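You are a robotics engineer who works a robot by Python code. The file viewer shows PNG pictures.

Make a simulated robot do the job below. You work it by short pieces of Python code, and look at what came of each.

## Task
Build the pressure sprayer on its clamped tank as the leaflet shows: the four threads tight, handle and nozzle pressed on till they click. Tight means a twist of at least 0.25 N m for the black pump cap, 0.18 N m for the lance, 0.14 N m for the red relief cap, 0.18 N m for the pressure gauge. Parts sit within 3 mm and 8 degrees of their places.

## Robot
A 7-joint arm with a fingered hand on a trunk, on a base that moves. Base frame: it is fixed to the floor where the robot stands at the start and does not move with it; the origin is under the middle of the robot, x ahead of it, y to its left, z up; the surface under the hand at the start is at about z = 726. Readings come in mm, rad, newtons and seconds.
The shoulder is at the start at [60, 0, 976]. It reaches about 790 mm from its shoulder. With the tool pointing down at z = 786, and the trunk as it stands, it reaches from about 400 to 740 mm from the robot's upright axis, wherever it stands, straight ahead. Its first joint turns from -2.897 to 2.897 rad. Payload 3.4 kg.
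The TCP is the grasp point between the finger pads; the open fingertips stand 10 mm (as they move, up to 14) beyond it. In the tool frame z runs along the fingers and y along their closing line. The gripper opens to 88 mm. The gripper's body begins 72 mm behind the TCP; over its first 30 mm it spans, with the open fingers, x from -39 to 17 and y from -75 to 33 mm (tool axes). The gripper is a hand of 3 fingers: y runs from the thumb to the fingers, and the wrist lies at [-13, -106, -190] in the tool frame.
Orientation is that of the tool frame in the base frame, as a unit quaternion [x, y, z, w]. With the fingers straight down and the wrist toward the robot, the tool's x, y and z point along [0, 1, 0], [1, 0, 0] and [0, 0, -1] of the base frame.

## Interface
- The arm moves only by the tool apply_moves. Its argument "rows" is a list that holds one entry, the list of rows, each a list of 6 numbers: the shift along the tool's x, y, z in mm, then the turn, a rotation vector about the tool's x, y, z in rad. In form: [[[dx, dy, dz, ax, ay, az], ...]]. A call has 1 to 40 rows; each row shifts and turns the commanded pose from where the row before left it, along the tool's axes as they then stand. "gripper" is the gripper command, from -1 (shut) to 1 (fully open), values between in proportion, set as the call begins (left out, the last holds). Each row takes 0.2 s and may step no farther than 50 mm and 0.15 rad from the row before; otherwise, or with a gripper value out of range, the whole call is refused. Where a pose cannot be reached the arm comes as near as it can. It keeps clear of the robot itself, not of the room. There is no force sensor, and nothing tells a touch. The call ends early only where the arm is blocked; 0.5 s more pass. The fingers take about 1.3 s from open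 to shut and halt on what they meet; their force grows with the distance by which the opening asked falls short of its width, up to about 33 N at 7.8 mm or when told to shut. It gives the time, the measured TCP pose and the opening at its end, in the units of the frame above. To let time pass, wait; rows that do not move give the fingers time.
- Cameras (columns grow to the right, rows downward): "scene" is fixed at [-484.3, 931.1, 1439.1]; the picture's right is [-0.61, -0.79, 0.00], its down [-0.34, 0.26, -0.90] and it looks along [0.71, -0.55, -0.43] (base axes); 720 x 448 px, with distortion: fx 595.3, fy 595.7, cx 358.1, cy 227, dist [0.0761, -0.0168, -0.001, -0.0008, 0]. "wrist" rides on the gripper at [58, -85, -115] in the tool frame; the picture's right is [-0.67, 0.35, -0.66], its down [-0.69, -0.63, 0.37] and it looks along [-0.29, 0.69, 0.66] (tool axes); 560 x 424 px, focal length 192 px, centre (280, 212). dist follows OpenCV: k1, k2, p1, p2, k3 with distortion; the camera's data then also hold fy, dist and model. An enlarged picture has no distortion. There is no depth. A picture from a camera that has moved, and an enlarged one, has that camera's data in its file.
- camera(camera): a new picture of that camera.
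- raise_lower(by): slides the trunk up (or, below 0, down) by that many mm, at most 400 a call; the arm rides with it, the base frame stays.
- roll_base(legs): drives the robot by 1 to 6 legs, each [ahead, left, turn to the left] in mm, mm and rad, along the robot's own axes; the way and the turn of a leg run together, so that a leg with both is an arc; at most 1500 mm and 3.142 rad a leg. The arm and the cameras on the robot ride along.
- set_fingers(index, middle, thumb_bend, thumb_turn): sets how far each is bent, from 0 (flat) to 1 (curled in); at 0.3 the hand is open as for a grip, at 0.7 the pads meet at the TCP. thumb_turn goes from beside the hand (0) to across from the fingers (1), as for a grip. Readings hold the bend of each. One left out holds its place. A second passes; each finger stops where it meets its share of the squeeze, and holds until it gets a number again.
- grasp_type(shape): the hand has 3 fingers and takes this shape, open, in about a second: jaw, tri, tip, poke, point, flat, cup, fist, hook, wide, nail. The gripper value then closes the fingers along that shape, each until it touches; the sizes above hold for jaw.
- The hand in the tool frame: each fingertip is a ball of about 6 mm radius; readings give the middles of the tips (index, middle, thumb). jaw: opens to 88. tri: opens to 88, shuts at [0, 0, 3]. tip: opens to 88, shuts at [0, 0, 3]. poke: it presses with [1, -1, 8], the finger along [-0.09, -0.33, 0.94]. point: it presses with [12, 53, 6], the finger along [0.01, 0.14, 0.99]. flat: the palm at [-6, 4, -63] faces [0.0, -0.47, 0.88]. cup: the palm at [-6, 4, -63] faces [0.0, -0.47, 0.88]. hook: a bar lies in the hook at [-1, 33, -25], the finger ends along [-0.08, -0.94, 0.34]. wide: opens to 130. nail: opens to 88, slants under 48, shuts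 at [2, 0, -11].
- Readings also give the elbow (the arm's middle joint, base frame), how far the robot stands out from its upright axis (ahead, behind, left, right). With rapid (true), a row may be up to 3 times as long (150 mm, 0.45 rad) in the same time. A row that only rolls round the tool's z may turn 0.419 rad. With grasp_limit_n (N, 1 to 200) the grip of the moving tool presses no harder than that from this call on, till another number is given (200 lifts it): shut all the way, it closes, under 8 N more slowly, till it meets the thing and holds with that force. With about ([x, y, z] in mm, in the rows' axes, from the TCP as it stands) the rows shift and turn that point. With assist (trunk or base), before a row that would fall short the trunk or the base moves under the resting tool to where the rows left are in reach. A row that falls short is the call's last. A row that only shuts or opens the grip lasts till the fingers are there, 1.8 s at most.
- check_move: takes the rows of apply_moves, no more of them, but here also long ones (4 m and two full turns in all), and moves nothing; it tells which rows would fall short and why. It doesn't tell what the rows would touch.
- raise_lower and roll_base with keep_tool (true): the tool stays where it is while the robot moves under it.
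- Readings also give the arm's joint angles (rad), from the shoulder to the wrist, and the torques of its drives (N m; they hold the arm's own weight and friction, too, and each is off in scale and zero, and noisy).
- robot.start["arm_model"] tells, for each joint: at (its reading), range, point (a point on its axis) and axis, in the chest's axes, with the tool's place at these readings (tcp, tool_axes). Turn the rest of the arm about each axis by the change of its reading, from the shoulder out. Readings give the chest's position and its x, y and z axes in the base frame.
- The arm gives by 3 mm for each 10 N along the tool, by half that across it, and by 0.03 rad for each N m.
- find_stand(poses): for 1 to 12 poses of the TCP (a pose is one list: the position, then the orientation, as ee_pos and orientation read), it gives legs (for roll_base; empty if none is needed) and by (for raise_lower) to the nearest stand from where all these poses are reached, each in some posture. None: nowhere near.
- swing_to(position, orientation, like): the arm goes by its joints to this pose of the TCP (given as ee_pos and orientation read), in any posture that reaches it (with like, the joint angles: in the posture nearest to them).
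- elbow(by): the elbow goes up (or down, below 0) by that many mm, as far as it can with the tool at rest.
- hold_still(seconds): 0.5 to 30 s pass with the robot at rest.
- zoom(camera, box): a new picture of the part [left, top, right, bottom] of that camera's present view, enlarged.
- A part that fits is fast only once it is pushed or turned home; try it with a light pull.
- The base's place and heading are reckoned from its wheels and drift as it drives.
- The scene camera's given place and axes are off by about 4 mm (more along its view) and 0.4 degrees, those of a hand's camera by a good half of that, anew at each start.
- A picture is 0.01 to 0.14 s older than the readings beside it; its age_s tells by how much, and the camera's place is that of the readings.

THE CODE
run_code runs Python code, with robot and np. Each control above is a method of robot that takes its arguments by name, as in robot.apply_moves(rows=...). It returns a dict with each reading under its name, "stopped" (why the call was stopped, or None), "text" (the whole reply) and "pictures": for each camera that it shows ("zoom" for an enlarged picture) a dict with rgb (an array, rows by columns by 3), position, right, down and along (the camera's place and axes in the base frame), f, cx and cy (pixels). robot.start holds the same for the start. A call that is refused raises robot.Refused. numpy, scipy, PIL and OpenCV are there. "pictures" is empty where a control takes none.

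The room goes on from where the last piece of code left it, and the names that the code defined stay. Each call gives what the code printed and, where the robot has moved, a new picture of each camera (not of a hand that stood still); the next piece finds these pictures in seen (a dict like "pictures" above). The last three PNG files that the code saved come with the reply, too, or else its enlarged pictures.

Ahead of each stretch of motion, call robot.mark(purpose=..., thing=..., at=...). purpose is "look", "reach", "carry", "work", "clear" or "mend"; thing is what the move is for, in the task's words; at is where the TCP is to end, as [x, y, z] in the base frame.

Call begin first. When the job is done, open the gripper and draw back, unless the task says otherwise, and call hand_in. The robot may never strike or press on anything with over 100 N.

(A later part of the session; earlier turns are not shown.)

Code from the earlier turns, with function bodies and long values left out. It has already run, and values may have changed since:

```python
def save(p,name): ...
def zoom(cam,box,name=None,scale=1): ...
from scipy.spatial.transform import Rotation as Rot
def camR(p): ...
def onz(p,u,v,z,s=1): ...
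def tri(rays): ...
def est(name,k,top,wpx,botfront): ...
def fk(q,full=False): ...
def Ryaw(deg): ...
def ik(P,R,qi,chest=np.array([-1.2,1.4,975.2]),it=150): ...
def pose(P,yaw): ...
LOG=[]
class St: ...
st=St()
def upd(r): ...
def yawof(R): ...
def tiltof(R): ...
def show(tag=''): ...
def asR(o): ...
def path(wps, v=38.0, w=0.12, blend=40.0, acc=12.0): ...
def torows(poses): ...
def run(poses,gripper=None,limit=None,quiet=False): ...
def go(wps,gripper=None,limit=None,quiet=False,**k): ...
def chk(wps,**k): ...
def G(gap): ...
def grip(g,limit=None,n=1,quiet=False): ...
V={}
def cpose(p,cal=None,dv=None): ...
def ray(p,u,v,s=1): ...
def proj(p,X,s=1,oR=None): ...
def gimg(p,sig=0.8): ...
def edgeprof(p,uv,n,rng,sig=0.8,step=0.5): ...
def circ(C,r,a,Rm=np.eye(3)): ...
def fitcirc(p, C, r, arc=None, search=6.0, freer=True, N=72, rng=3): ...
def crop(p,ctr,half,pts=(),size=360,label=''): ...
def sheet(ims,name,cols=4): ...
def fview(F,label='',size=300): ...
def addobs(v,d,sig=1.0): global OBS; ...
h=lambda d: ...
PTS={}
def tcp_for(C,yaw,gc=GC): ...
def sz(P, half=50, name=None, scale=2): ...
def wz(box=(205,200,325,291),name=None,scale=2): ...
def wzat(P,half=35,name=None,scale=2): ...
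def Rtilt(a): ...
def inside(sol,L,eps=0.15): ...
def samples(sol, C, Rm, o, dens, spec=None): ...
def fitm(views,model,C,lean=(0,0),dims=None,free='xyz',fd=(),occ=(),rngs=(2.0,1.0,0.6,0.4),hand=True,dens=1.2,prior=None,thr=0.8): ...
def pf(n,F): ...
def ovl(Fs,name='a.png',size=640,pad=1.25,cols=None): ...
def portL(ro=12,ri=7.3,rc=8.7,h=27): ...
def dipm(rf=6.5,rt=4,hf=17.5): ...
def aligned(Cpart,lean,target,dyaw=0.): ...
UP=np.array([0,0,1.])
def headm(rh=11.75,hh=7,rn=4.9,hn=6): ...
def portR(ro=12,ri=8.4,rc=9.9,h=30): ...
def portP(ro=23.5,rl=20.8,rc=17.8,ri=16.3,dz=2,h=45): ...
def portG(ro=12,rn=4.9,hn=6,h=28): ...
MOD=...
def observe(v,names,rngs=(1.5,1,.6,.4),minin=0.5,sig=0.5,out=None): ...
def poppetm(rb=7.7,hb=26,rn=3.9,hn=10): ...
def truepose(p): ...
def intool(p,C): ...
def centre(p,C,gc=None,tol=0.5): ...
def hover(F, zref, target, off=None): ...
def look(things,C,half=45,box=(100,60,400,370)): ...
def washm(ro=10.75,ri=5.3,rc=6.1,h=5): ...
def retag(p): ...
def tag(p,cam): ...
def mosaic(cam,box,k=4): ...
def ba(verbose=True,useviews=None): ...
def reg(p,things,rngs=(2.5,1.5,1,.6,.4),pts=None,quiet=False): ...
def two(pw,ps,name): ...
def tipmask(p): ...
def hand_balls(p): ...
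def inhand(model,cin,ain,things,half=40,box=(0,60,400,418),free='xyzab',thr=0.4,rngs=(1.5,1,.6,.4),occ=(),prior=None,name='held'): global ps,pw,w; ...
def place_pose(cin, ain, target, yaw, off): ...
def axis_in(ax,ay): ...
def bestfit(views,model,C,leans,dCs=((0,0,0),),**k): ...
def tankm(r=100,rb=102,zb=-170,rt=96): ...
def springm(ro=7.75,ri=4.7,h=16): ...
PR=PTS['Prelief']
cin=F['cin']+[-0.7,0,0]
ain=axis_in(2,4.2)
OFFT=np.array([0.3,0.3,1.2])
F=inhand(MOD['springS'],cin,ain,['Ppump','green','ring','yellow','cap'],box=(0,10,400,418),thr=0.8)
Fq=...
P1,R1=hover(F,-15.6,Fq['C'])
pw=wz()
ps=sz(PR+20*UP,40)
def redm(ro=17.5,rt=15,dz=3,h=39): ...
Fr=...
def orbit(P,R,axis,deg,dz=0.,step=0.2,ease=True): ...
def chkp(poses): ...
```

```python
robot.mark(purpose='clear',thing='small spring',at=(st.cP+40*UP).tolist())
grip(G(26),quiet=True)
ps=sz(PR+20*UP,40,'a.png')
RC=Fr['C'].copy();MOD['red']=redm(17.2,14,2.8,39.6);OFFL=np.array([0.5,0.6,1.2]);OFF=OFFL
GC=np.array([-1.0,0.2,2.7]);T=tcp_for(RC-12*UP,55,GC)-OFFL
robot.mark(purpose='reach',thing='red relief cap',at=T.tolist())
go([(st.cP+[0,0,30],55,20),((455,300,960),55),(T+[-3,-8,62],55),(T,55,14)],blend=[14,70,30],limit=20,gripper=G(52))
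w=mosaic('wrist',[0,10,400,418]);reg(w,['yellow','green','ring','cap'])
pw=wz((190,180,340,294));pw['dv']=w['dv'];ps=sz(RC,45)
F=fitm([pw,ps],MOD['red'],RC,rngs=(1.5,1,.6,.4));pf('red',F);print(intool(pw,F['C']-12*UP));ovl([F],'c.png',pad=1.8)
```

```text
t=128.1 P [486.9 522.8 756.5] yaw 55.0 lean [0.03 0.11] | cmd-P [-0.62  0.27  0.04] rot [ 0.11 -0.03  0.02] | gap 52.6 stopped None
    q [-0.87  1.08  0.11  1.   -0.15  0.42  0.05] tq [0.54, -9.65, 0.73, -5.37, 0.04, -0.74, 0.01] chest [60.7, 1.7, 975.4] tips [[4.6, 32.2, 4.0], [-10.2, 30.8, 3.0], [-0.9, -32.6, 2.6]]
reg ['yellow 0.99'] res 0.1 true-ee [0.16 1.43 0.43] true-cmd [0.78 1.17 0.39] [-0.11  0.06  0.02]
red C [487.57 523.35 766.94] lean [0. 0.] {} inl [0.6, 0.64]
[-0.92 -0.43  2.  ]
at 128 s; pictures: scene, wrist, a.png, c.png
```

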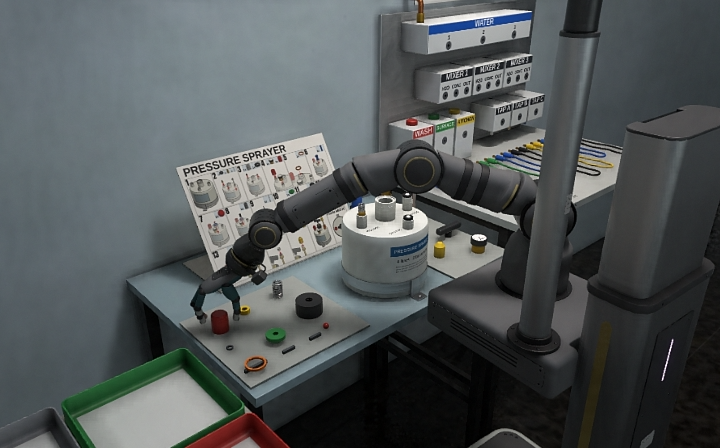

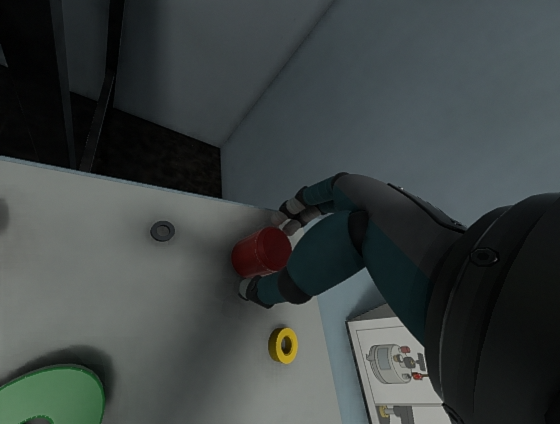

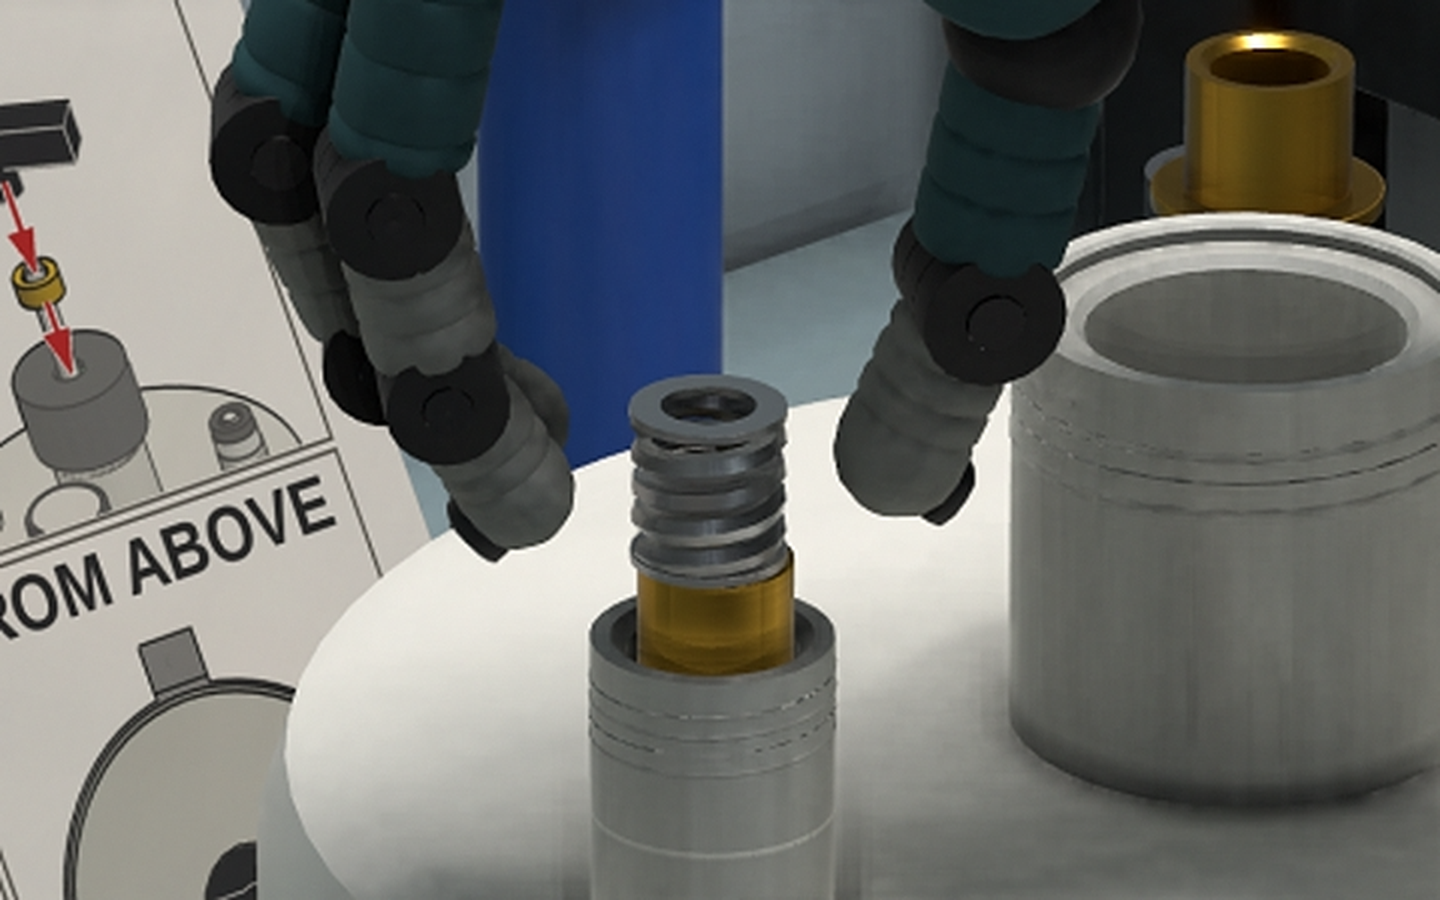

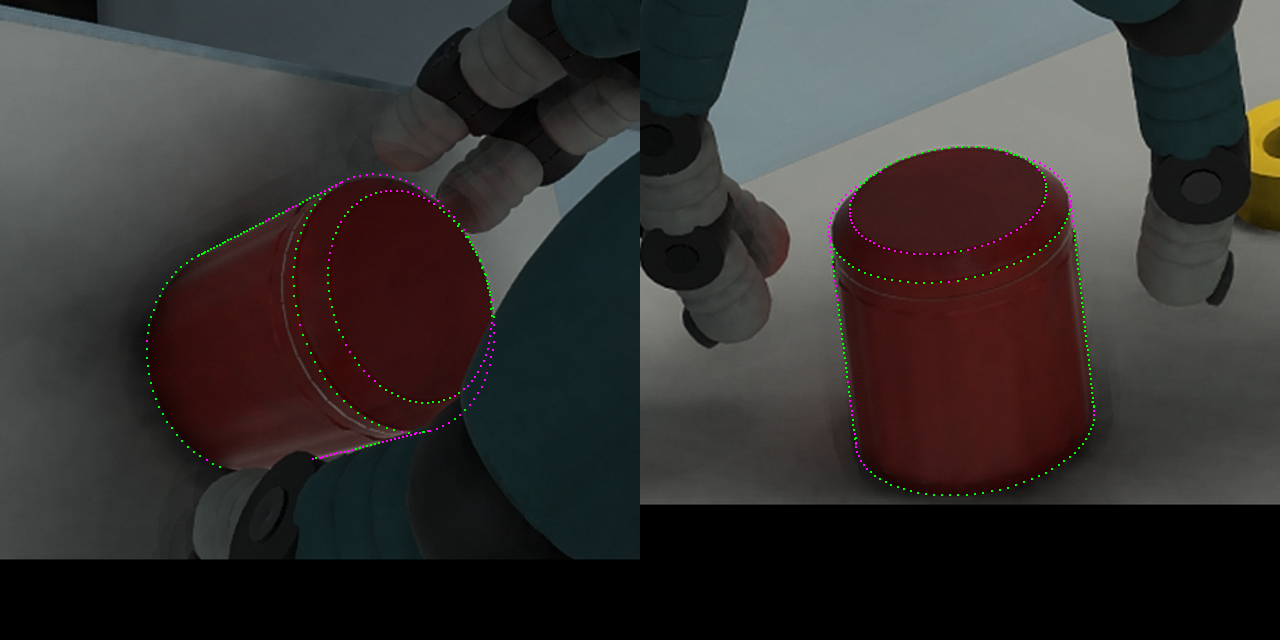

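```python
grip(G(27),limit=11)
cin=np.array([-1.0,-0.2,-10]);OFF=OFFT
P1,R1=place_pose(cin,axis_in(0.5,1.5),np.r_[PR[:2],935.3+5+39.6],145,OFFT)
robot.mark(purpose='carry',thing='red relief cap',at=(P1-38*UP).tolist())
wp=[(st.cP+[-3,-6,50],55,20),((450,340,975),95),(P1+[0,15,22],R1),(P1,R1,10)]
chk(wp,blend=[25,60,14])
go(wp,blend=[25,60,14],acc=10)
def inhand(model,cin,ain,things,half=40,box=(0,10,400,418),free='xyzab',thr=0.8,rngs=(2,1.5,1,.6,.4),occ=(),prior=None,name='held',wbox=(205,200,325,291),dz=0):
    global w,pw,ps
    w=mosaic('wrist',box);reg(w,things);P,R=truepose(w);C=P+R@np.asarray(cin,float);a=R@np.asarray(ain,float)
    pw=wz(wbox);pw['dv']=w['dv'];ps=sz(C+dz*UP,half)
    F=fitm([pw,ps],model,C,lean=np.degrees(a[:2]),free=free,rngs=rngs,thr=thr,occ=occ,prior=prior);F['cin']=intool(pw,F['C']);F['ain']=R.T@F['R'][:,2];pf(name,F);print('   in tool',F['cin'],np.degrees(F['ain'][:2]));return F
F=inhand(MOD['red'],cin,axis_in(0.5,1.5),['Ppump','green','ring','yellow','cap','Prelief'],half=55,wbox=(180,190,330,304),dz=-35)
FR=fitm([pw,ps],MOD['Prelief'],PR,occ=[(F['sol'],F['C'],F['lean']),([(0,7.7,0,24)],PR)],rngs=(1,.6,.4));pf('port',FR);print(PR,'bottom',F['C']-39.6*F['R'][:,2],st.r['elbow'])
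ovl([F,FR],pad=1.3)
```

```text
t=129.4 P [487.  522.3 756.4] yaw 55.0 lean [0.03 0.11] | cmd-P [-0.72  0.77  0.14] rot [ 0.11 -0.03  0.02] | gap 29.9 stopped None
    q [-0.87  1.08  0.11  1.   -0.15  0.42  0.05] tq [0.19, -9.31, 0.59, -5.54, -0.01, -0.66, 0.02] chest [60.7, 1.7, 975.4] tips [[5.5, 19.4, 3.2], [-8.6, 20.8, 2.9], [-0.4, -19.0, 2.0]]
22 every row is in reach
fingertips at the last pose, as now bent (base frame): [[422.0, 198.0, 967.0], [429.0, 210.0, 967.0], [457.0, 180.0, 967.0]]
 t=134.5 P [441.6 191.  968.2] yaw 145.0 lean [ 1.6  -0.59] | cmd-P [-1.6  -0.9   0.52] rot [-0.14 -0.08 -0.02] | gap 26.7 stopped None
    q [ 0.33  0.56  0.92  1.42  0.17  1.65 -1.97] tq [0.15, -5.25, 2.32, -4.43, 0.3, 0.21, 0.02] chest [58.6, 0.8, 974.6] tips [[5.7, 19.7, 4.0], [-9.5, 21.6, 2.8], [0.2, -21.0, 2.0]]
reg ['Ppump 0.92', 'green 0.09', 'ring 0.00', 'yellow 0.78', 'cap 0.68', 'Prelief 0.63'] res 0.5 true-ee [0.09 0.21 0.05] true-cmd [ 1.69  1.11 -0.47] [0.09 0.25 0.2 ]
held C [442.79 192.8  978.31] lean [ 2.02 -0.21] {} inl [0.61, 0.9]
   in tool [ -1.83   0.31 -10.08] [-0.4  -0.02]
port C [441.32 190.98 911.01] lean [0. 0.] {} inl [0.84, 0.89]
[441.3  191.03 910.89] bottom [441.39 192.94 938.74] [276.5, -22.0, 1187.3]
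at 134 s; pictures: scene, wrist, a.png
```

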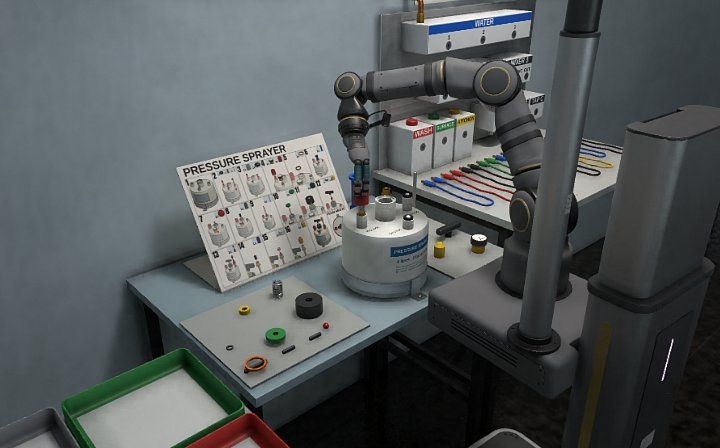

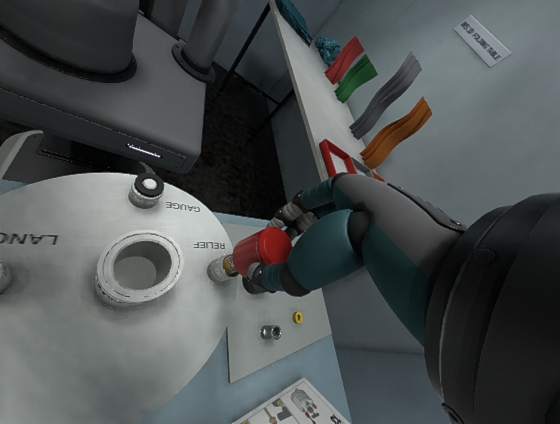

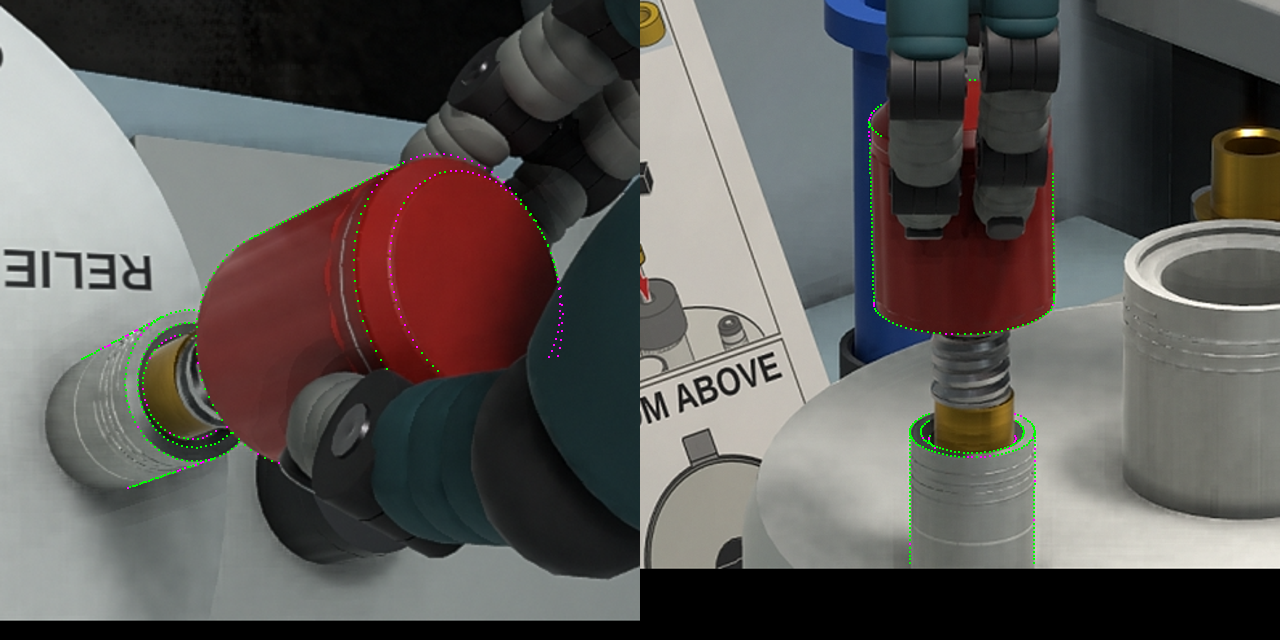

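```python
P1,R1=hover(F,-39.6,FR['C'])
go([(P1+24*UP,R1,6),(P1+2*UP,R1,8),(P1-7*UP,R1,3)],blend=2)
F=inhand(MOD['red'],F['cin'],F['ain'],['Ppump','yellow','cap'],half=45,wbox=(180,190,330,304),dz=-25);print('overlap',PR[2]-(F['C'][2]-39.6));ovl([F],pad=1.8)
```

```text
t=136.8 P [441.2 187.5 935.8] yaw 145.2 lean [-0.25 -0.26] | cmd-P [-2.33  0.75 -1.87] rot [-0.02 -0.25 -0.18] | gap 28.3 stopped None
    q [ 0.35  0.56  0.91  1.52  0.15  1.54 -2.02] tq [0.73, -4.57, 1.57, -3.66, -0.2, -0.02, 0.0] chest [58.3, 0.8, 974.7] tips [[5.9, 19.9, 3.6], [-10.2, 20.6, 2.9], [-0.1, -20.6, 1.5]]
reg ['Ppump 0.78', 'yellow 0.74', 'cap 0.32'] res 0.1 true-ee [-0.55  1.96 -0.4 ] true-cmd [1.77 1.2  1.47] [-0.09  0.26  0.2 ]
held C [441.43 190.83 947.11] lean [-0.29  0.05] {} inl [0.59, 0.75]
   in tool [ -1.63   0.12 -11.71] [-0.14  0.16]
overlap 3.3742617195100593
at 137 s; pictures: scene, wrist, a.png
```

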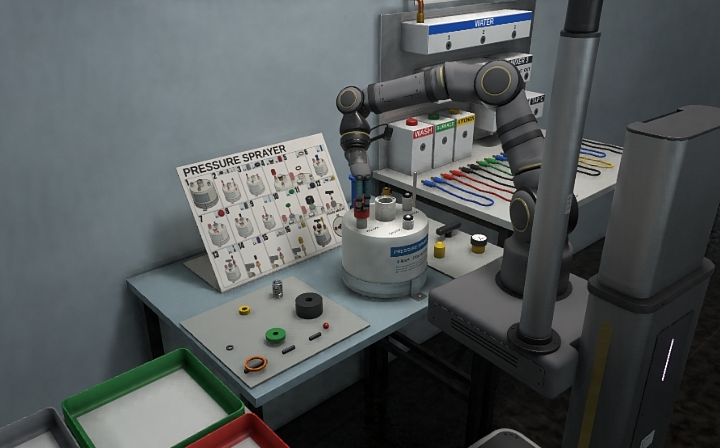

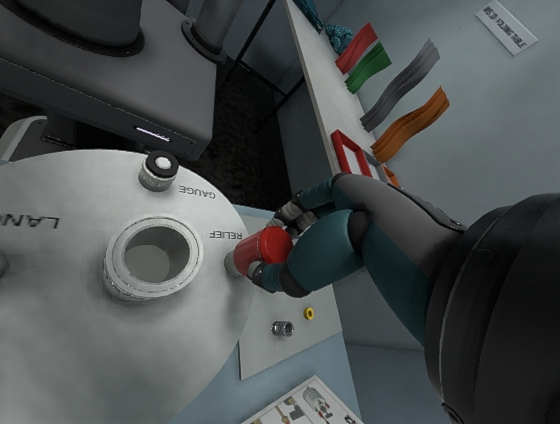

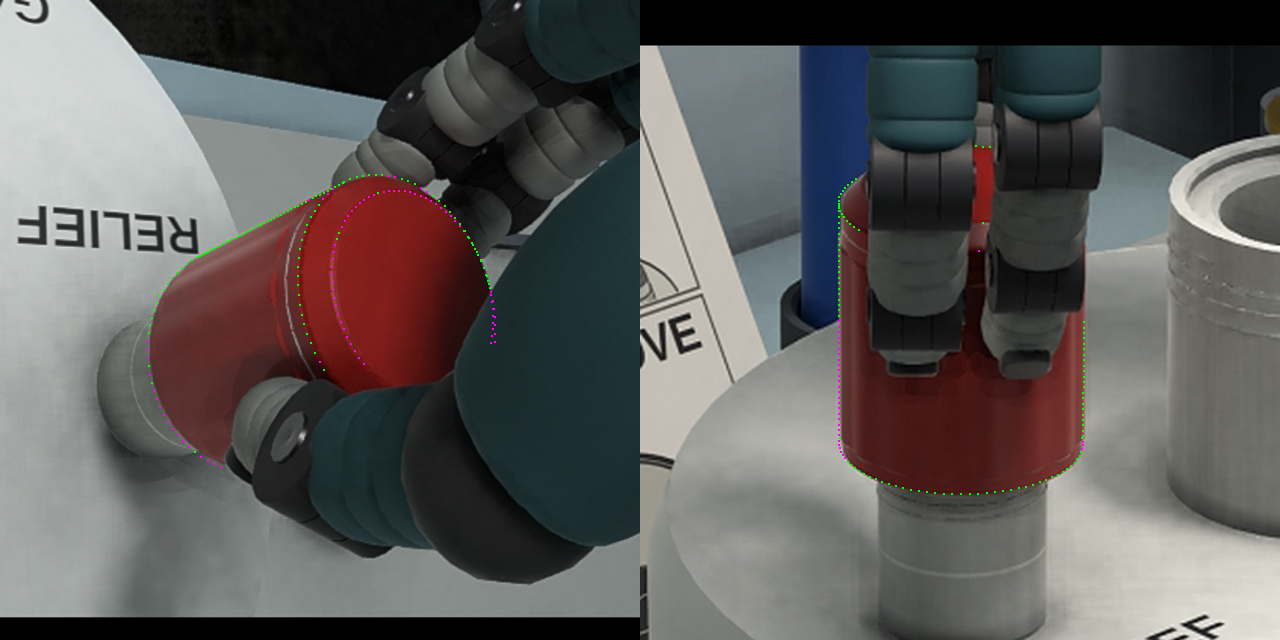

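```python
robot.mark(purpose='work',thing='red relief cap',at=[441,191,932])
off=truepose(pw)[0]-st.cP
def turn(axis,deg,dz,off0,off1,gripper=None,limit=None,step=0.2):
    ps_=orbit(st.cP+np.r_[off0[:2],0],st.cR,axis,deg,dz,step);n=len(ps_)
    ps_=[(p-np.r_[np.array(off0[:2])+(np.array(off1[:2])-off0[:2])*(i+1)/n,0],r) for i,(p,r) in enumerate(ps_)]
    return run(ps_,gripper,limit)
turn(PR,-120,-0.8,off,[0.9,0.4],G(25),14)
F=inhand(MOD['red'],F['cin'],F['ain'],['Ppump','yellow','cap','green','ring'],half=45,wbox=(180,190,330,304),dz=-25);print('overlap',PR[2]-(F['C'][2]-39.6),st.r['elbow']);ovl([F],pad=1.8)
```

```text
t=140.4 P [440.1 191.6 935.5] yaw 25.2 lean [0.21 0.55] | cmd-P [-0.73  0.38 -2.37] rot [-0.01 -0.17 -0.16] | gap 26.3 stopped None
    q [ 0.6  -0.42  0.98  2.26  0.67  0.56 -0.47] tq [0.56, 0.61, -1.33, -3.73, 0.03, -0.58, 0.05] chest [57.4, 0.6, 974.0] tips [[4.4, 18.7, 3.4], [-8.9, 19.8, 3.1], [0.2, -21.2, 2.0]]
reg ['Ppump 0.90', 'yellow 0.74', 'cap 0.57', 'green 0.61'] res 0.7 true-ee [ 0.53  1.86 -0.95] true-cmd [1.26 1.47 1.42] [-0.02  0.05  0.18]
held C [441.22 191.05 946.57] lean [-0.42  0.14] {} inl [0.64, 0.74]
   in tool [ -2.54  -0.56 -12.  ] [-0.18 -0.64]
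overlap 3.91438749442068 [61.2, 74.2, 1219.2]
at 140 s; pictures: scene, wrist, a.png
```

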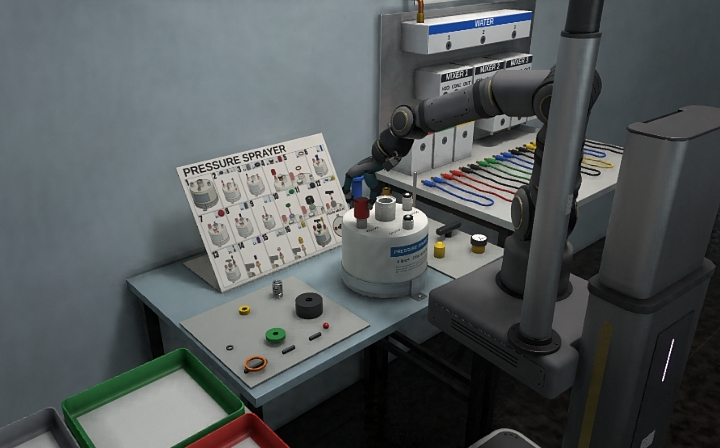

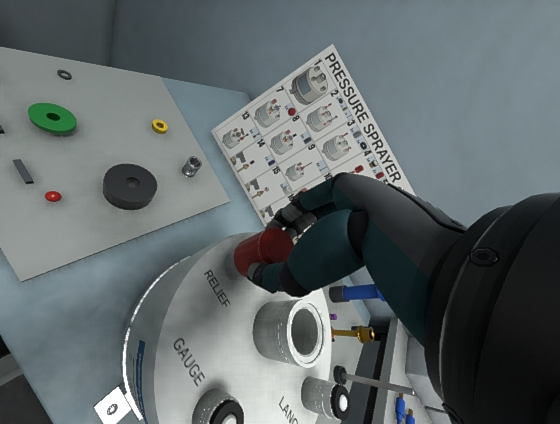

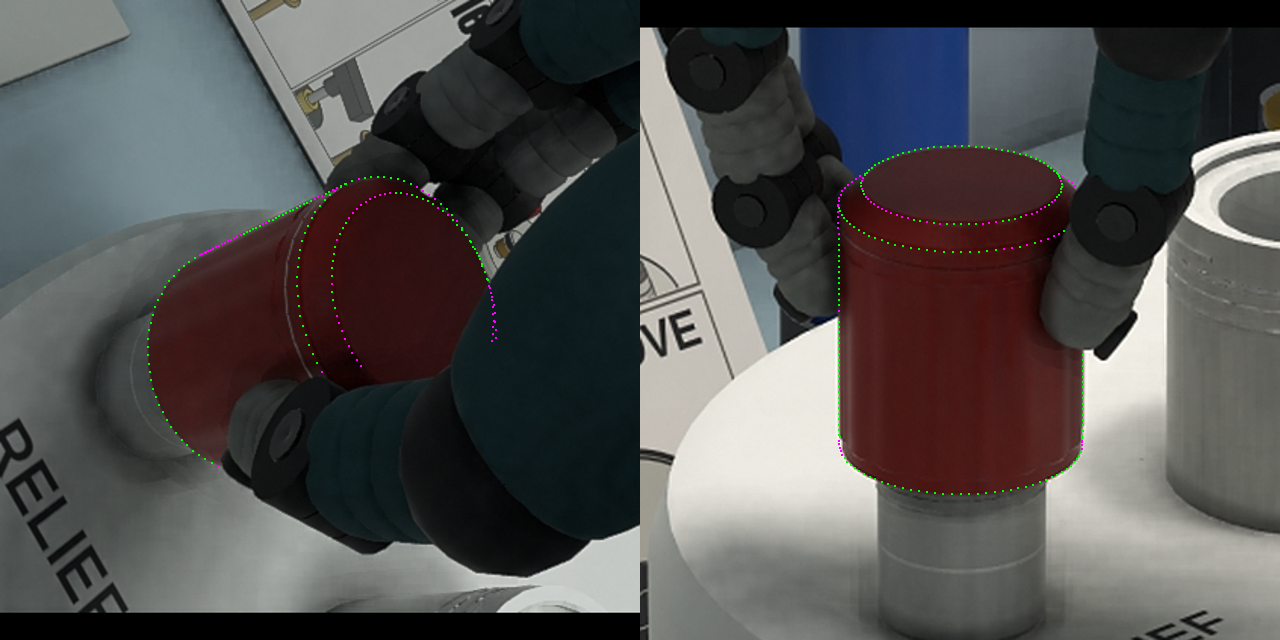

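```python
off=np.array([1.0,1.0,0])
chkp(orbit(st.cP,st.cR,PR-off,-140,-0.7))
turn(PR,-140,-0.7,off,[0.6,0.6])
F=inhand(MOD['red'],F['cin'],F['ain'],['Ppump','yellow','cap','green','ring','Plance'],half=45,wbox=(180,190,330,304),dz=-25);print('overlap',PR[2]-(F['C'][2]-39.6),st.r['elbow']);ovl([F],pad=1.8)
```

```text
every row is in reach

 t=146.1 P [443.6 191.5 933.4] yaw -115.1 lean [ 0.29 -0.3 ] | cmd-P [-0.93 -1.97 -0.97] rot [0.15 0.04 0.07] | gap 27.2 stopped None
    q [-1.03  0.55 -0.49  1.38 -0.1   1.81  2.53] tq [0.41, -5.57, -1.62, -5.08, -0.02, -0.37, 0.04] chest [58.9, 1.2, 976.2] tips [[5.1, 18.5, 3.3], [-10.5, 21.3, 3.3], [1.2, -19.2, 1.6]]
reg ['Ppump 0.83', 'Plance 0.44'] res 0.2 true-ee [ 0.92 -1.17 -0.41] true-cmd [1.85 0.8  0.56] [-0.26 -0.05 -0.02]
held C [441.49 190.9  945.78] lean [ 0.39 -0.28] {} inl [0.69, 0.64]
   in tool [ -3.06   0.75 -12.76] [0.15 0.02]
overlap 4.711225413100578 [217.9, 129.9, 1184.3]
at 146 s; pictures: scene, wrist, a.png
```

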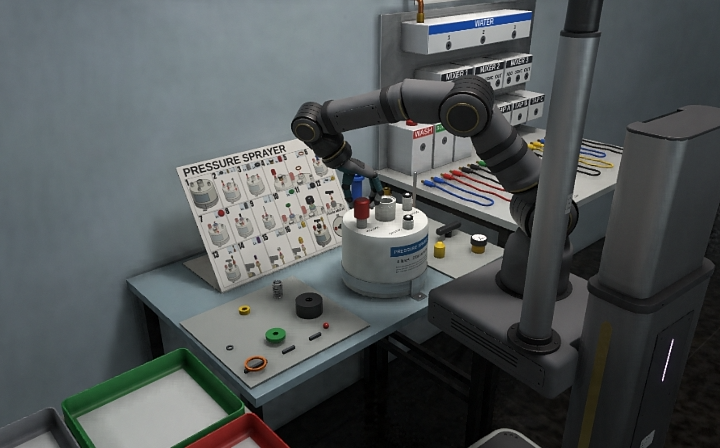

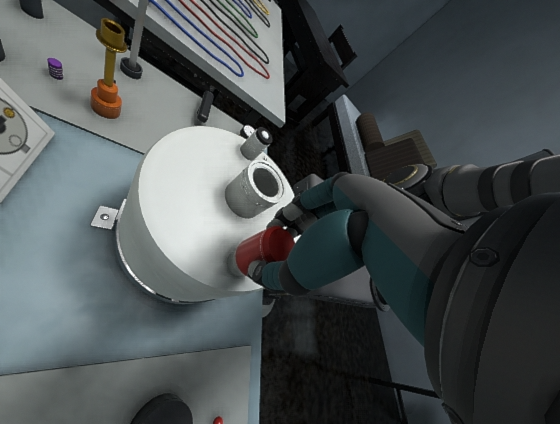

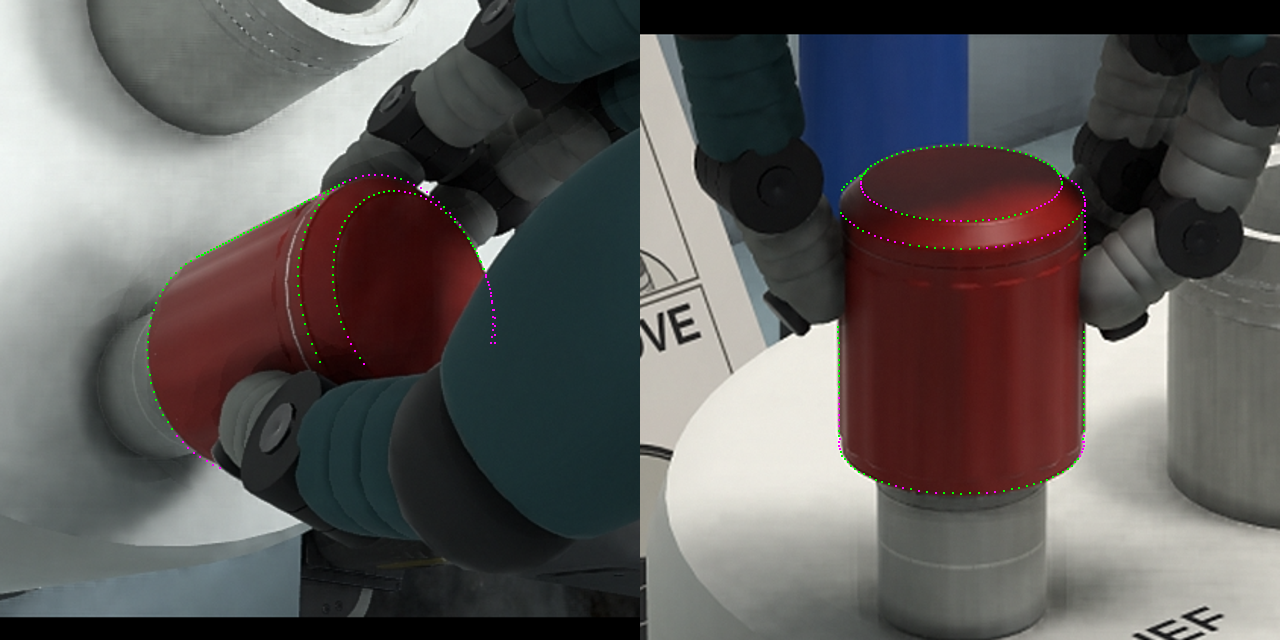

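```python
def capz(model,axis,z0,half=40,dz=-20):
    p=sz(np.r_[axis[:2],z0+dz],half);F=fitm([p],model,np.r_[axis[:2],z0],free='z',rngs=(1.5,1,.6,.4),hand=True);return F['C'][2],F['inl'][0],p
z1=capz(MOD['red'],PR,945.8);print('held',z1[:2])
grip(G(47),quiet=True);tq_rel=st.r['joint torques'];print(tq_rel)
z1=capz(MOD['red'],PR,945.8);print('free',z1[:2])
def rewind(axis,yaw,z,gc,off,step=0.3):
    y0=yawof(st.cR);Pn=np.r_[axis[:2],z]-Ryaw(yaw)@np.r_[gc[:2],0]-np.asarray(off,float);n=int(np.ceil(np.radians((yaw-y0)%360)/step))+2
    wv=np.r_[0.4,0.8,np.ones(n-4),0.7,0.3];u=np.cumsum(wv)/wv.sum();dy=(yaw-y0)%360;Q0=Rot.from_matrix(st.cR@Ryaw(y0).T).as_rotvec()
    c0=st.cP+st.cR@np.r_[gc[:2],0];c1=Pn+Ryaw(yaw)@np.r_[gc[:2],0];out=[]
    for s in u:
        R=Rot.from_rotvec(Q0*(1-s)).as_matrix()@Ryaw(y0+dy*s);out.append((c0+(c1-c0)*s-R@np.r_[gc[:2],0],R))
    return out
ps_=rewind(PR,140,935.5,np.array([-1.3,0.2]),[1.6,1.0,0]);chkp(ps_);run(ps_)
w=mosaic('wrist',[0,10,400,418]);reg(w,['Ppump','yellow','cap']);print(intool(w,np.r_[PR[:2],933]),capz(MOD['red'],PR,945.8)[:2])
```

```text
held (np.float64(945.8405654005998), 0.67)
[0.16, -6.4, -1.6, -4.69, -0.24, 0.42, 0.03]
free (np.float64(945.8334298336385), 0.65)
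every row is in reach

 t=151.5 P [440.9 189.5 936.1] yaw 140.0 lean [0.36 0.04] | cmd-P [-1.88 -0.6  -0.6 ] rot [ 0.04 -0.36  0.05] | gap 46.6 stopped None
    q [-2.53 -1.11 -1.52  1.55 -0.46  1.56 -1.47] tq [-0.38, 5.87, 5.29, -1.9, 0.28, -0.14, 0.0] chest [59.4, 0.9, 976.1] tips [[4.7, 28.9, 3.7], [-8.8, 30.3, 3.5], [-0.4, -30.4, 3.6]]
reg ['Ppump 0.91', 'yellow 0.00', 'cap 0.14'] res 0.0 true-ee [-0.3  -0.15 -0.29] true-cmd [1.58 0.44 0.31] [-0.03  0.2   0.07]
[-1.75  0.53  2.81] (np.float64(945.7810488160135), 0.72)
at 152 s; pictures: scene, wrist, 680_zoom.png, 681_zoom.png, 682_zoom.png
```

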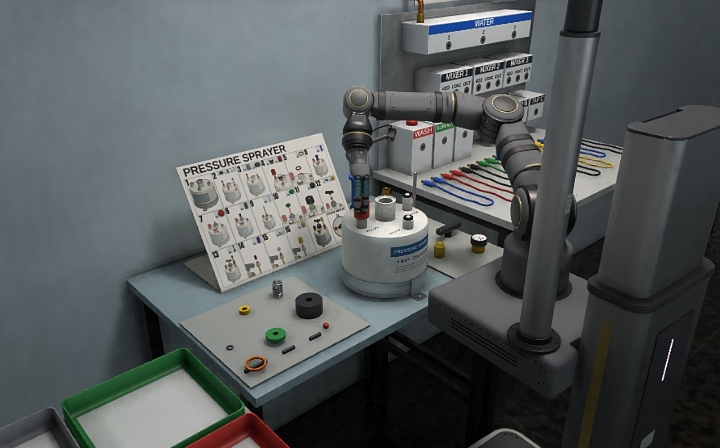

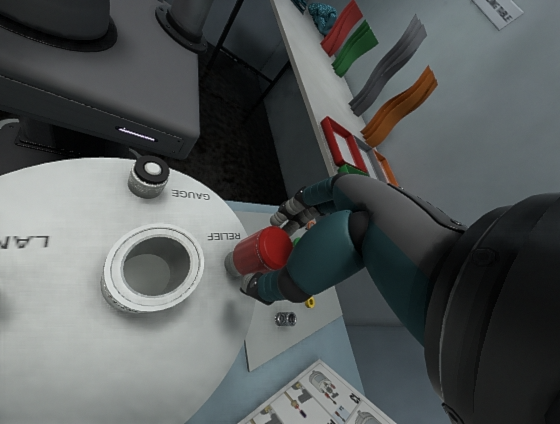

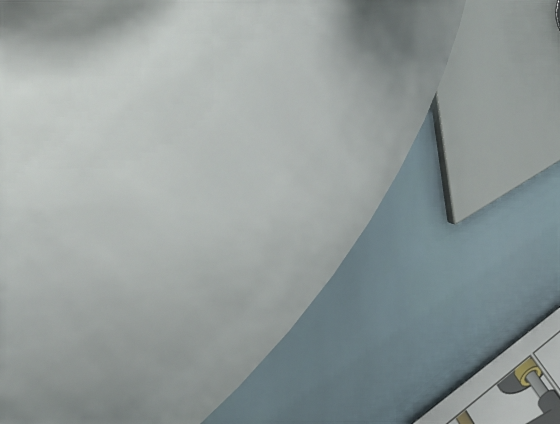

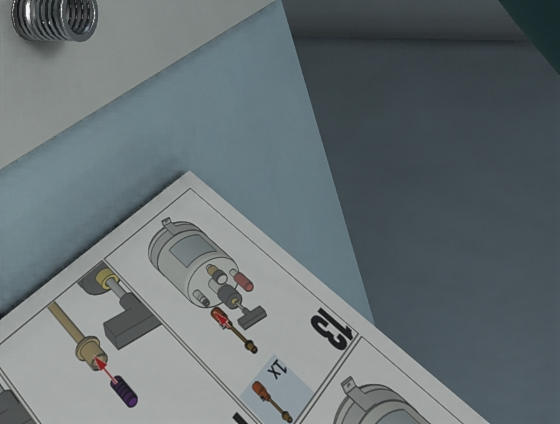

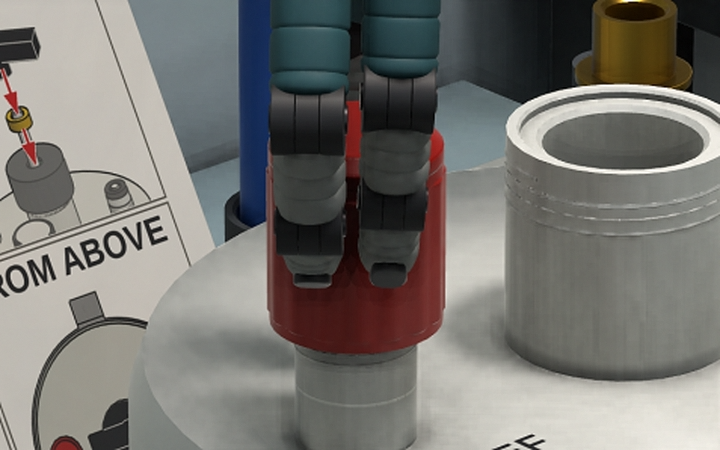

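```python
off=truepose(w)[0]-st.cP
grip(G(25),limit=14)
chkp(orbit(st.cP,st.cR,PR-off,-250,-1.4))
turn(PR,-115,-0.7,off,[1.0,0.8])
z=capz(MOD['red'],PR,945.2);print(z[:2],st.r['elbow']);save(z[2],'a.png')
```

```text
t=152.9 P [440.9 189.9 935.7] yaw 140.0 lean [0.21 0.1 ] | cmd-P [-1.88 -1.   -0.2 ] rot [ 0.1  -0.21  0.05] | gap 28.1 stopped None
    q [-2.53 -1.11 -1.52  1.55 -0.46  1.56 -1.47] tq [0.12, 6.35, 5.5, -2.33, 0.43, 0.03, 0.05] chest [59.9, -0.2, 975.8] tips [[4.0, 19.5, 2.8], [-9.5, 19.1, 3.9], [-0.1, -20.2, 2.8]]
every row is in reach

 t=156.2 P [441.1 192.2 933.7] yaw 24.9 lean [0.16 0.03] | cmd-P [-2.02 -0.62  1.1 ] rot [ 0.04 -0.16  0.09] | gap 26.5 stopped None
    q [-1.27 -0.28 -0.66  2.27 -0.53  0.51  0.53] tq [-0.06, -1.47, 1.62, -6.47, -0.04, -1.33, 0.1] chest [58.5, 0.2, 975.7] tips [[4.0, 19.5, 2.8], [-9.5, 19.1, 3.9], [-1.3, -21.3, 3.2]]
(np.float64(945.2083150462223), 0.58) [128.8, -51.3, 1232.5]
at 156 s; pictures: scene, wrist, a.png
```

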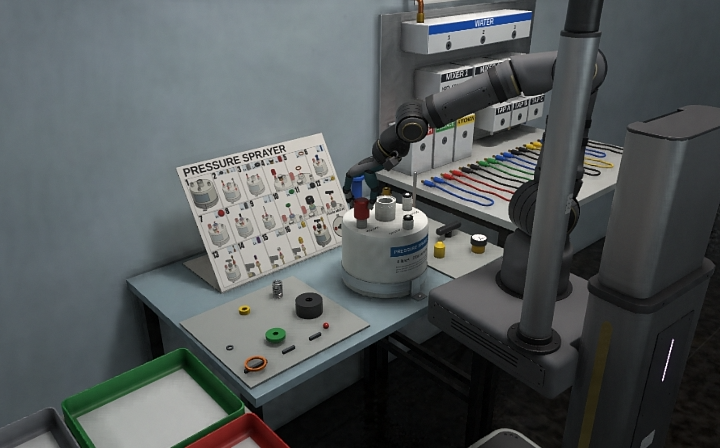

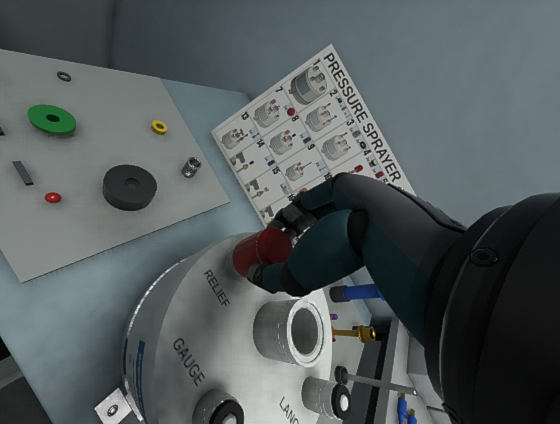

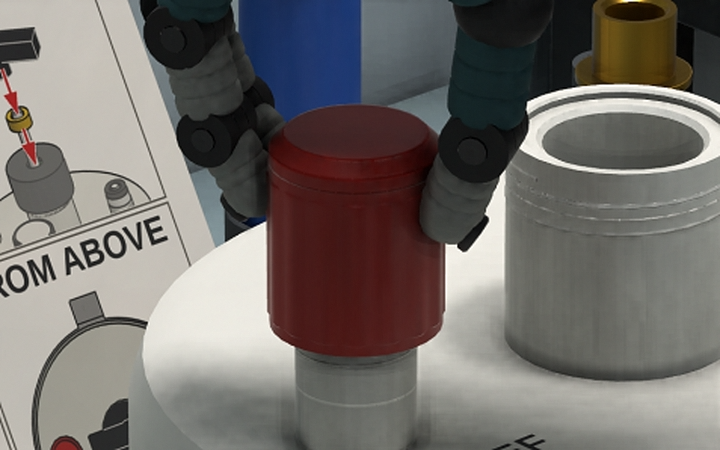

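```python
def twist(l):
    q=np.array(l['joint angles']);tq=np.array(l['joint torques']);p,R,pts,axs=fk(q,True)
    r=p+R@[-2,0,3]-pts[5];r/=np.linalg.norm(r)
    A=axs[4:];c=np.linalg.solve(A.T@A+1e-3*np.eye(3),A.T@tq[4:])   # moment the drives put out at the wrist
    return -(c@r)/r[2]*-1*-1, c
for l in LOG:
    if abs(l['joint angles'][5])>0.35: t,c=twist(l);print(l['time'],'%.2f'%t,l['finger_gap'],end=' | ')
```

```text
1.1 0.05 87.6 | 4.3 -0.04 52.3 | 5.6 0.01 39.1 | 7.2 -0.03 17.3 | 12.6 0.01 15.5 | 16.0 0.05 16.1 | 17.3 0.00 16.3 | 18.7 0.01 35.3 | 33.6 0.04 8.7 | 35.5 -0.02 8.0 | 36.8 0.00 29.2 | 56.2 -0.01 14.8 | 57.2 -0.05 14.9 | 58.6 -0.03 31.6 | 70.5 -0.02 0.1 | 74.7 0.08 0.1 | 76.3 0.02 0.1 | 78.6 0.09 0.1 | 80.0 0.10 0.1 | 82.3 0.04 0.1 | 84.6 0.01 0.1 | 85.5 0.01 79.2 | 87.5 0.01 31.3 | 88.1 0.02 31.6 | 89.8 -0.01 15.8 | 93.1 0.01 15.1 | 93.6 0.03 15.1 | 94.9 0.02 31.1 | 96.2 -0.05 31.1 | 97.1 0.01 78.5 | 98.8 0.03 28.8 | 100.1 -0.02 17.5 | 101.5 0.03 17.7 | 106.1 -0.01 17.5 | 107.1 -0.03 17.5 | 108.4 -0.01 28.2 | 119.9 -0.03 9.9 | 122.4 -0.02 10.4 | 123.8 0.03 23.6 | 128.1 -0.05 52.6 | 129.4 -0.01 29.9 | 134.5 -0.01 26.7 | 136.8 -0.00 28.3 | 140.4 0.07 26.3 | 146.1 0.03 27.2 | 147.5 0.01 45.6 | 151.5 0.00 46.6 | 152.9 0.02 28.1 | 156.2 -0.03 26.5 |
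at 156 s; pictures: none, as the robot has not moved
```

```python
turn(PR,-65,-1.3,[1.0,0.8],[1.3,0.8]);print('twist',twist(st.r)[0])
z=capz(MOD['red'],PR,944.9);print(z[:2])
if twist(st.r)[0]<0.2:
    turn(PR,-65,-0.4,[1.3,0.8],[1.6,0.8]);print('twist',twist(st.r)[0])
    z=capz(MOD['red'],PR,944.6);print(z[:2],st.r['elbow'])
save(z[2],'a.png')
```

```text
t=158.5 P [442.6 193.3 933.3] yaw -39.9 lean [-0.06 -0.15] | cmd-P [-1.89 -1.39  0.2 ] rot [-0.15  0.06 -0.05] | gap 27.2 stopped None
    q [-1.08  0.07 -0.27  1.98 -0.69  1.16  1.81] tq [-0.19, -3.42, 0.17, -5.88, -0.31, -0.72, 0.11] chest [58.3, 0.3, 975.7] tips [[4.0, 19.5, 2.8], [-10.0, 20.2, 2.8], [-1.7, -20.8, 2.7]]
twist -0.015941720831169702
(np.float64(944.8098501765191), 0.76)
 t=160.8 P [443.4 191.2 932.1] yaw -105.1 lean [0.03 0.23] | cmd-P [-1.88 -0.9   1.  ] rot [ 0.23 -0.03  0.06] | gap 27.2 stopped None
    q [-1.02  0.49 -0.41  1.45 -0.21  1.75  2.46] tq [-0.4, -5.35, -0.54, -4.67, 0.3, -0.3, 0.02] chest [58.7, 0.4, 975.7] tips [[5.0, 20.1, 4.3], [-9.1, 20.3, 4.2], [1.1, -20.2, 2.0]]
twist 0.05417590414118821
(np.float64(944.5012436683047), 0.67) [212.5, 120.9, 1191.8]
at 161 s; pictures: scene, wrist, a.png
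```

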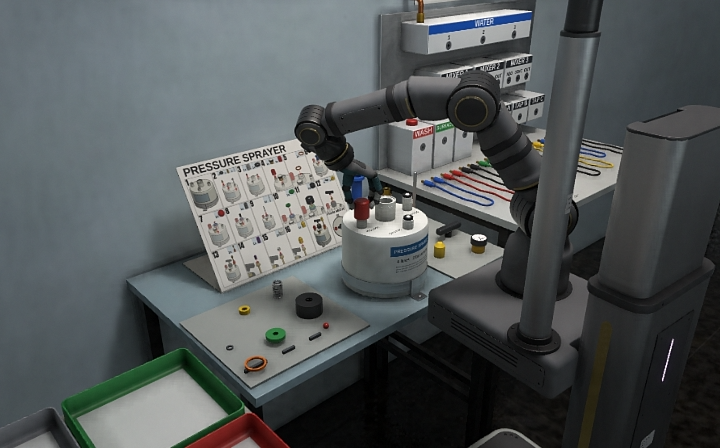

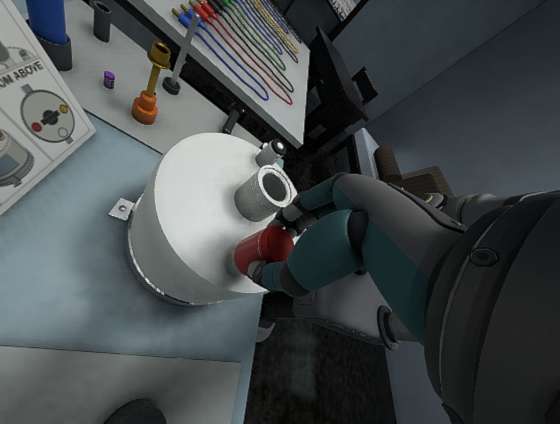

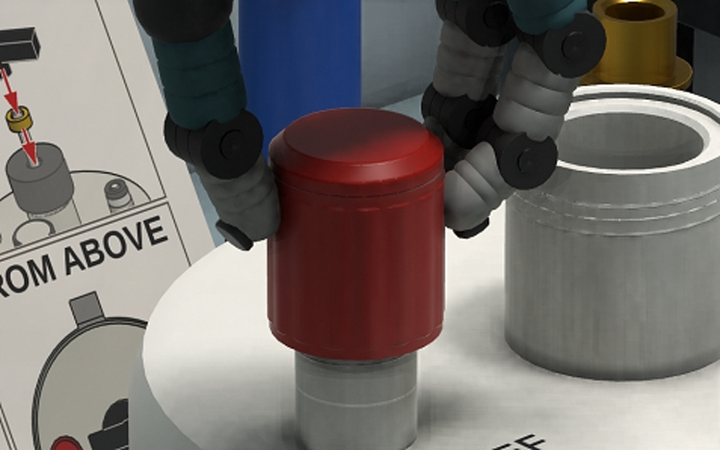

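```python
def regrip(axis,yaw,z,gap_open,gap_shut,lim,off,gc=(-1.3,0.2),step=0.3):
    grip(G(gap_open),quiet=True)
    ps_=rewind(axis,yaw,z,np.array(gc),off,step);run(ps_,quiet=True)
    grip(G(gap_shut),limit=lim)
def screw(axis,model,z0,degs,off0,off1,pitch=2.0,stop=0.2,pre=0.,half=40,dzv=-20):
    tot=sum(degs);done=0
    for dg in degs:
        a=np.array(off0[:2])+(np.array(off1[:2])-off0[:2])*done/tot;b=np.array(off0[:2])+(np.array(off1[:2])-off0[:2])*(done+dg)/tot
        turn(axis,-dg,-pitch*dg/360-(pre if done==0 else 0),a,b);done+=dg;t=twist(st.r)[0]
        z=capz(model,axis,z0-pitch*dg/360*0.7,half,dzv);print('   turned',done,'twist %.2f'%t,'z %.2f (%.2f) drop %.2f'%(z[0],z[1],z0-z[0]));z0=z[0]
        if t>stop: break
    save(z[2],'a.png');return z0
regrip(PR,125,934.0,47,25,14,[1.6,0.6,0])
zr=screw(PR,MOD['red'],944.5,[70,70,70],[1.6,0.6],[1.3,0.8],pre=0.8)
```

```text
t=168.6 P [440.4 191.6 934.3] yaw 124.9 lean [0.11 0.03] | cmd-P [-1.65 -2.08 -0.3 ] rot [ 0.03 -0.11  0.09] | gap 28.3 stopped None
    q [-2.4  -1.01 -1.53  1.68 -0.39  1.36 -1.32] tq [-0.5, 5.37, 5.63, -2.23, 0.54, -0.61, 0.02] chest [58.7, 0.4, 974.7] tips [[4.8, 19.2, 2.7], [-9.9, 18.3, 3.4], [0.6, -20.7, 1.5]]
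 t=171.1 P [439.7 193.2 932.8] yaw 55.1 lean [0.36 0.01] | cmd-P [-1.08 -2.26  0.01] rot [ 0.01 -0.36 -0.09] | gap 28.2 stopped None
    q [-1.72 -0.46 -1.18  2.19 -0.23  0.56 -0.35] tq [-0.3, 0.59, 3.02, -3.92, 0.23, -0.4, 0.07] chest [58.4, 0.4, 974.7] tips [[4.7, 18.2, 3.1], [-9.5, 18.5, 1.8], [0.6, -20.7, 1.5]]
   turned 70 twist 0.03 z 944.11 (0.65) drop 0.39
 t=173.6 P [441.3 191.9 933.2] yaw -14.7 lean [0.09 0.07] | cmd-P [-1.25 -0.3  -0.78] rot [ 0.07 -0.09 -0.3 ] | gap 28.0 stopped None
    q [-0.97 -0.1  -0.2   2.15 -0.76  0.87  1.47] tq [-0.5, -2.6, 0.56, -4.99, -0.02, -0.26, 0.07] chest [58.2, 0.7, 974.7] tips [[5.8, 19.5, 3.4], [-8.6, 19.9, 3.5], [1.7, -19.9, 1.5]]
   turned 140 twist 0.03 z 943.62 (0.72) drop 0.49
 t=176.1 P [441.7 192.4 933.1] yaw -85.1 lean [0.11 0.12] | cmd-P [-0.42 -1.86 -1.07] rot [ 0.12 -0.11  0.07] | gap 27.1 stopped None
    q [-1.01  0.37 -0.29  1.6  -0.41  1.6   2.28] tq [-1.54, -5.12, 0.6, -5.24, 0.37, 0.1, -0.01] chest [58.6, 0.7, 974.5] tips [[5.7, 19.6, 4.1], [-8.7, 20.2, 1.9], [1.5, -19.9, 3.0]]
   turned 210 twist 0.05 z 943.35 (0.68) drop 0.27
at 176 s; pictures: scene, wrist, a.png
```

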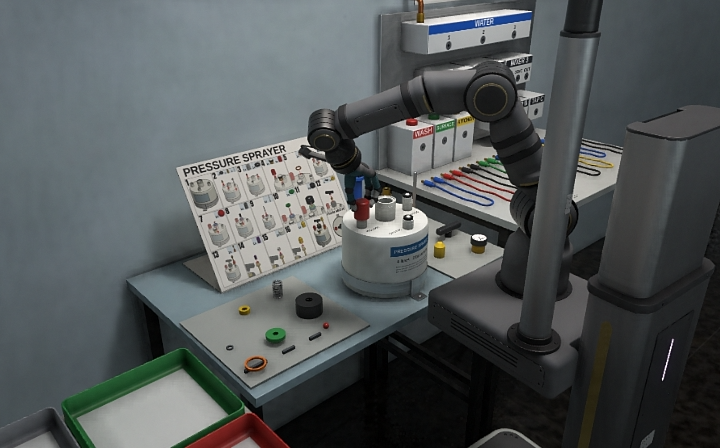

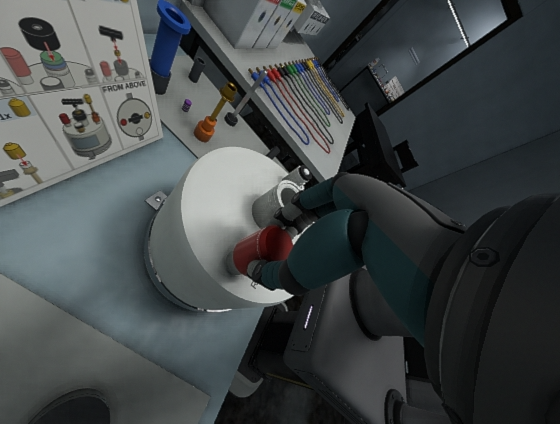

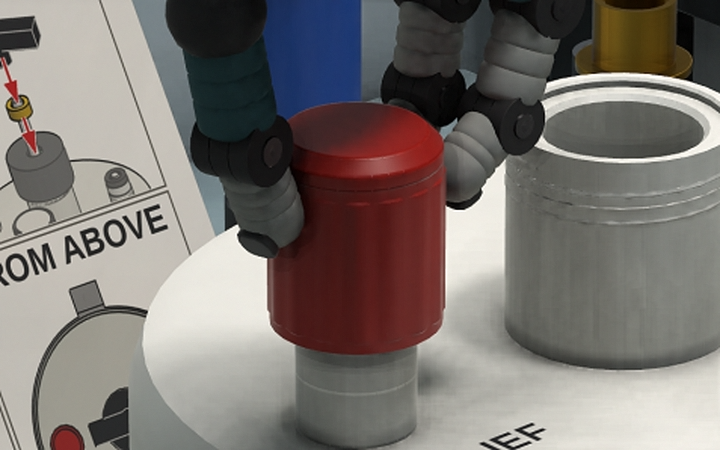

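```python
chkp(orbit(st.cP,st.cR,PR-[1.2,0.9,0],-48,-0.3))
zr=screw(PR,MOD['red'],zr,[48],[1.2,0.9],[1.3,0.9])
```

```text
every row is in reach

 t=178.1 P [441.3 190.4 931.8] yaw -132.9 lean [-0.06  0.15] | cmd-P [-0.2  -0.87 -0.03] rot [ 0.15  0.06 -0.08] | gap 27.5 stopped None
    q [-0.89  0.59 -0.39  1.3   0.01  1.91  2.81] tq [-1.15, -6.18, -0.06, -4.69, 0.64, 0.28, -0.04] chest [58.6, 0.7, 974.5] tips [[6.1, 18.7, 2.7], [-9.4, 20.4, 3.0], [0.8, -19.5, 3.0]]
   turned 48 twist 0.07 z 943.04 (0.59) drop 0.31
at 178 s; pictures: scene, wrist, a.png
```

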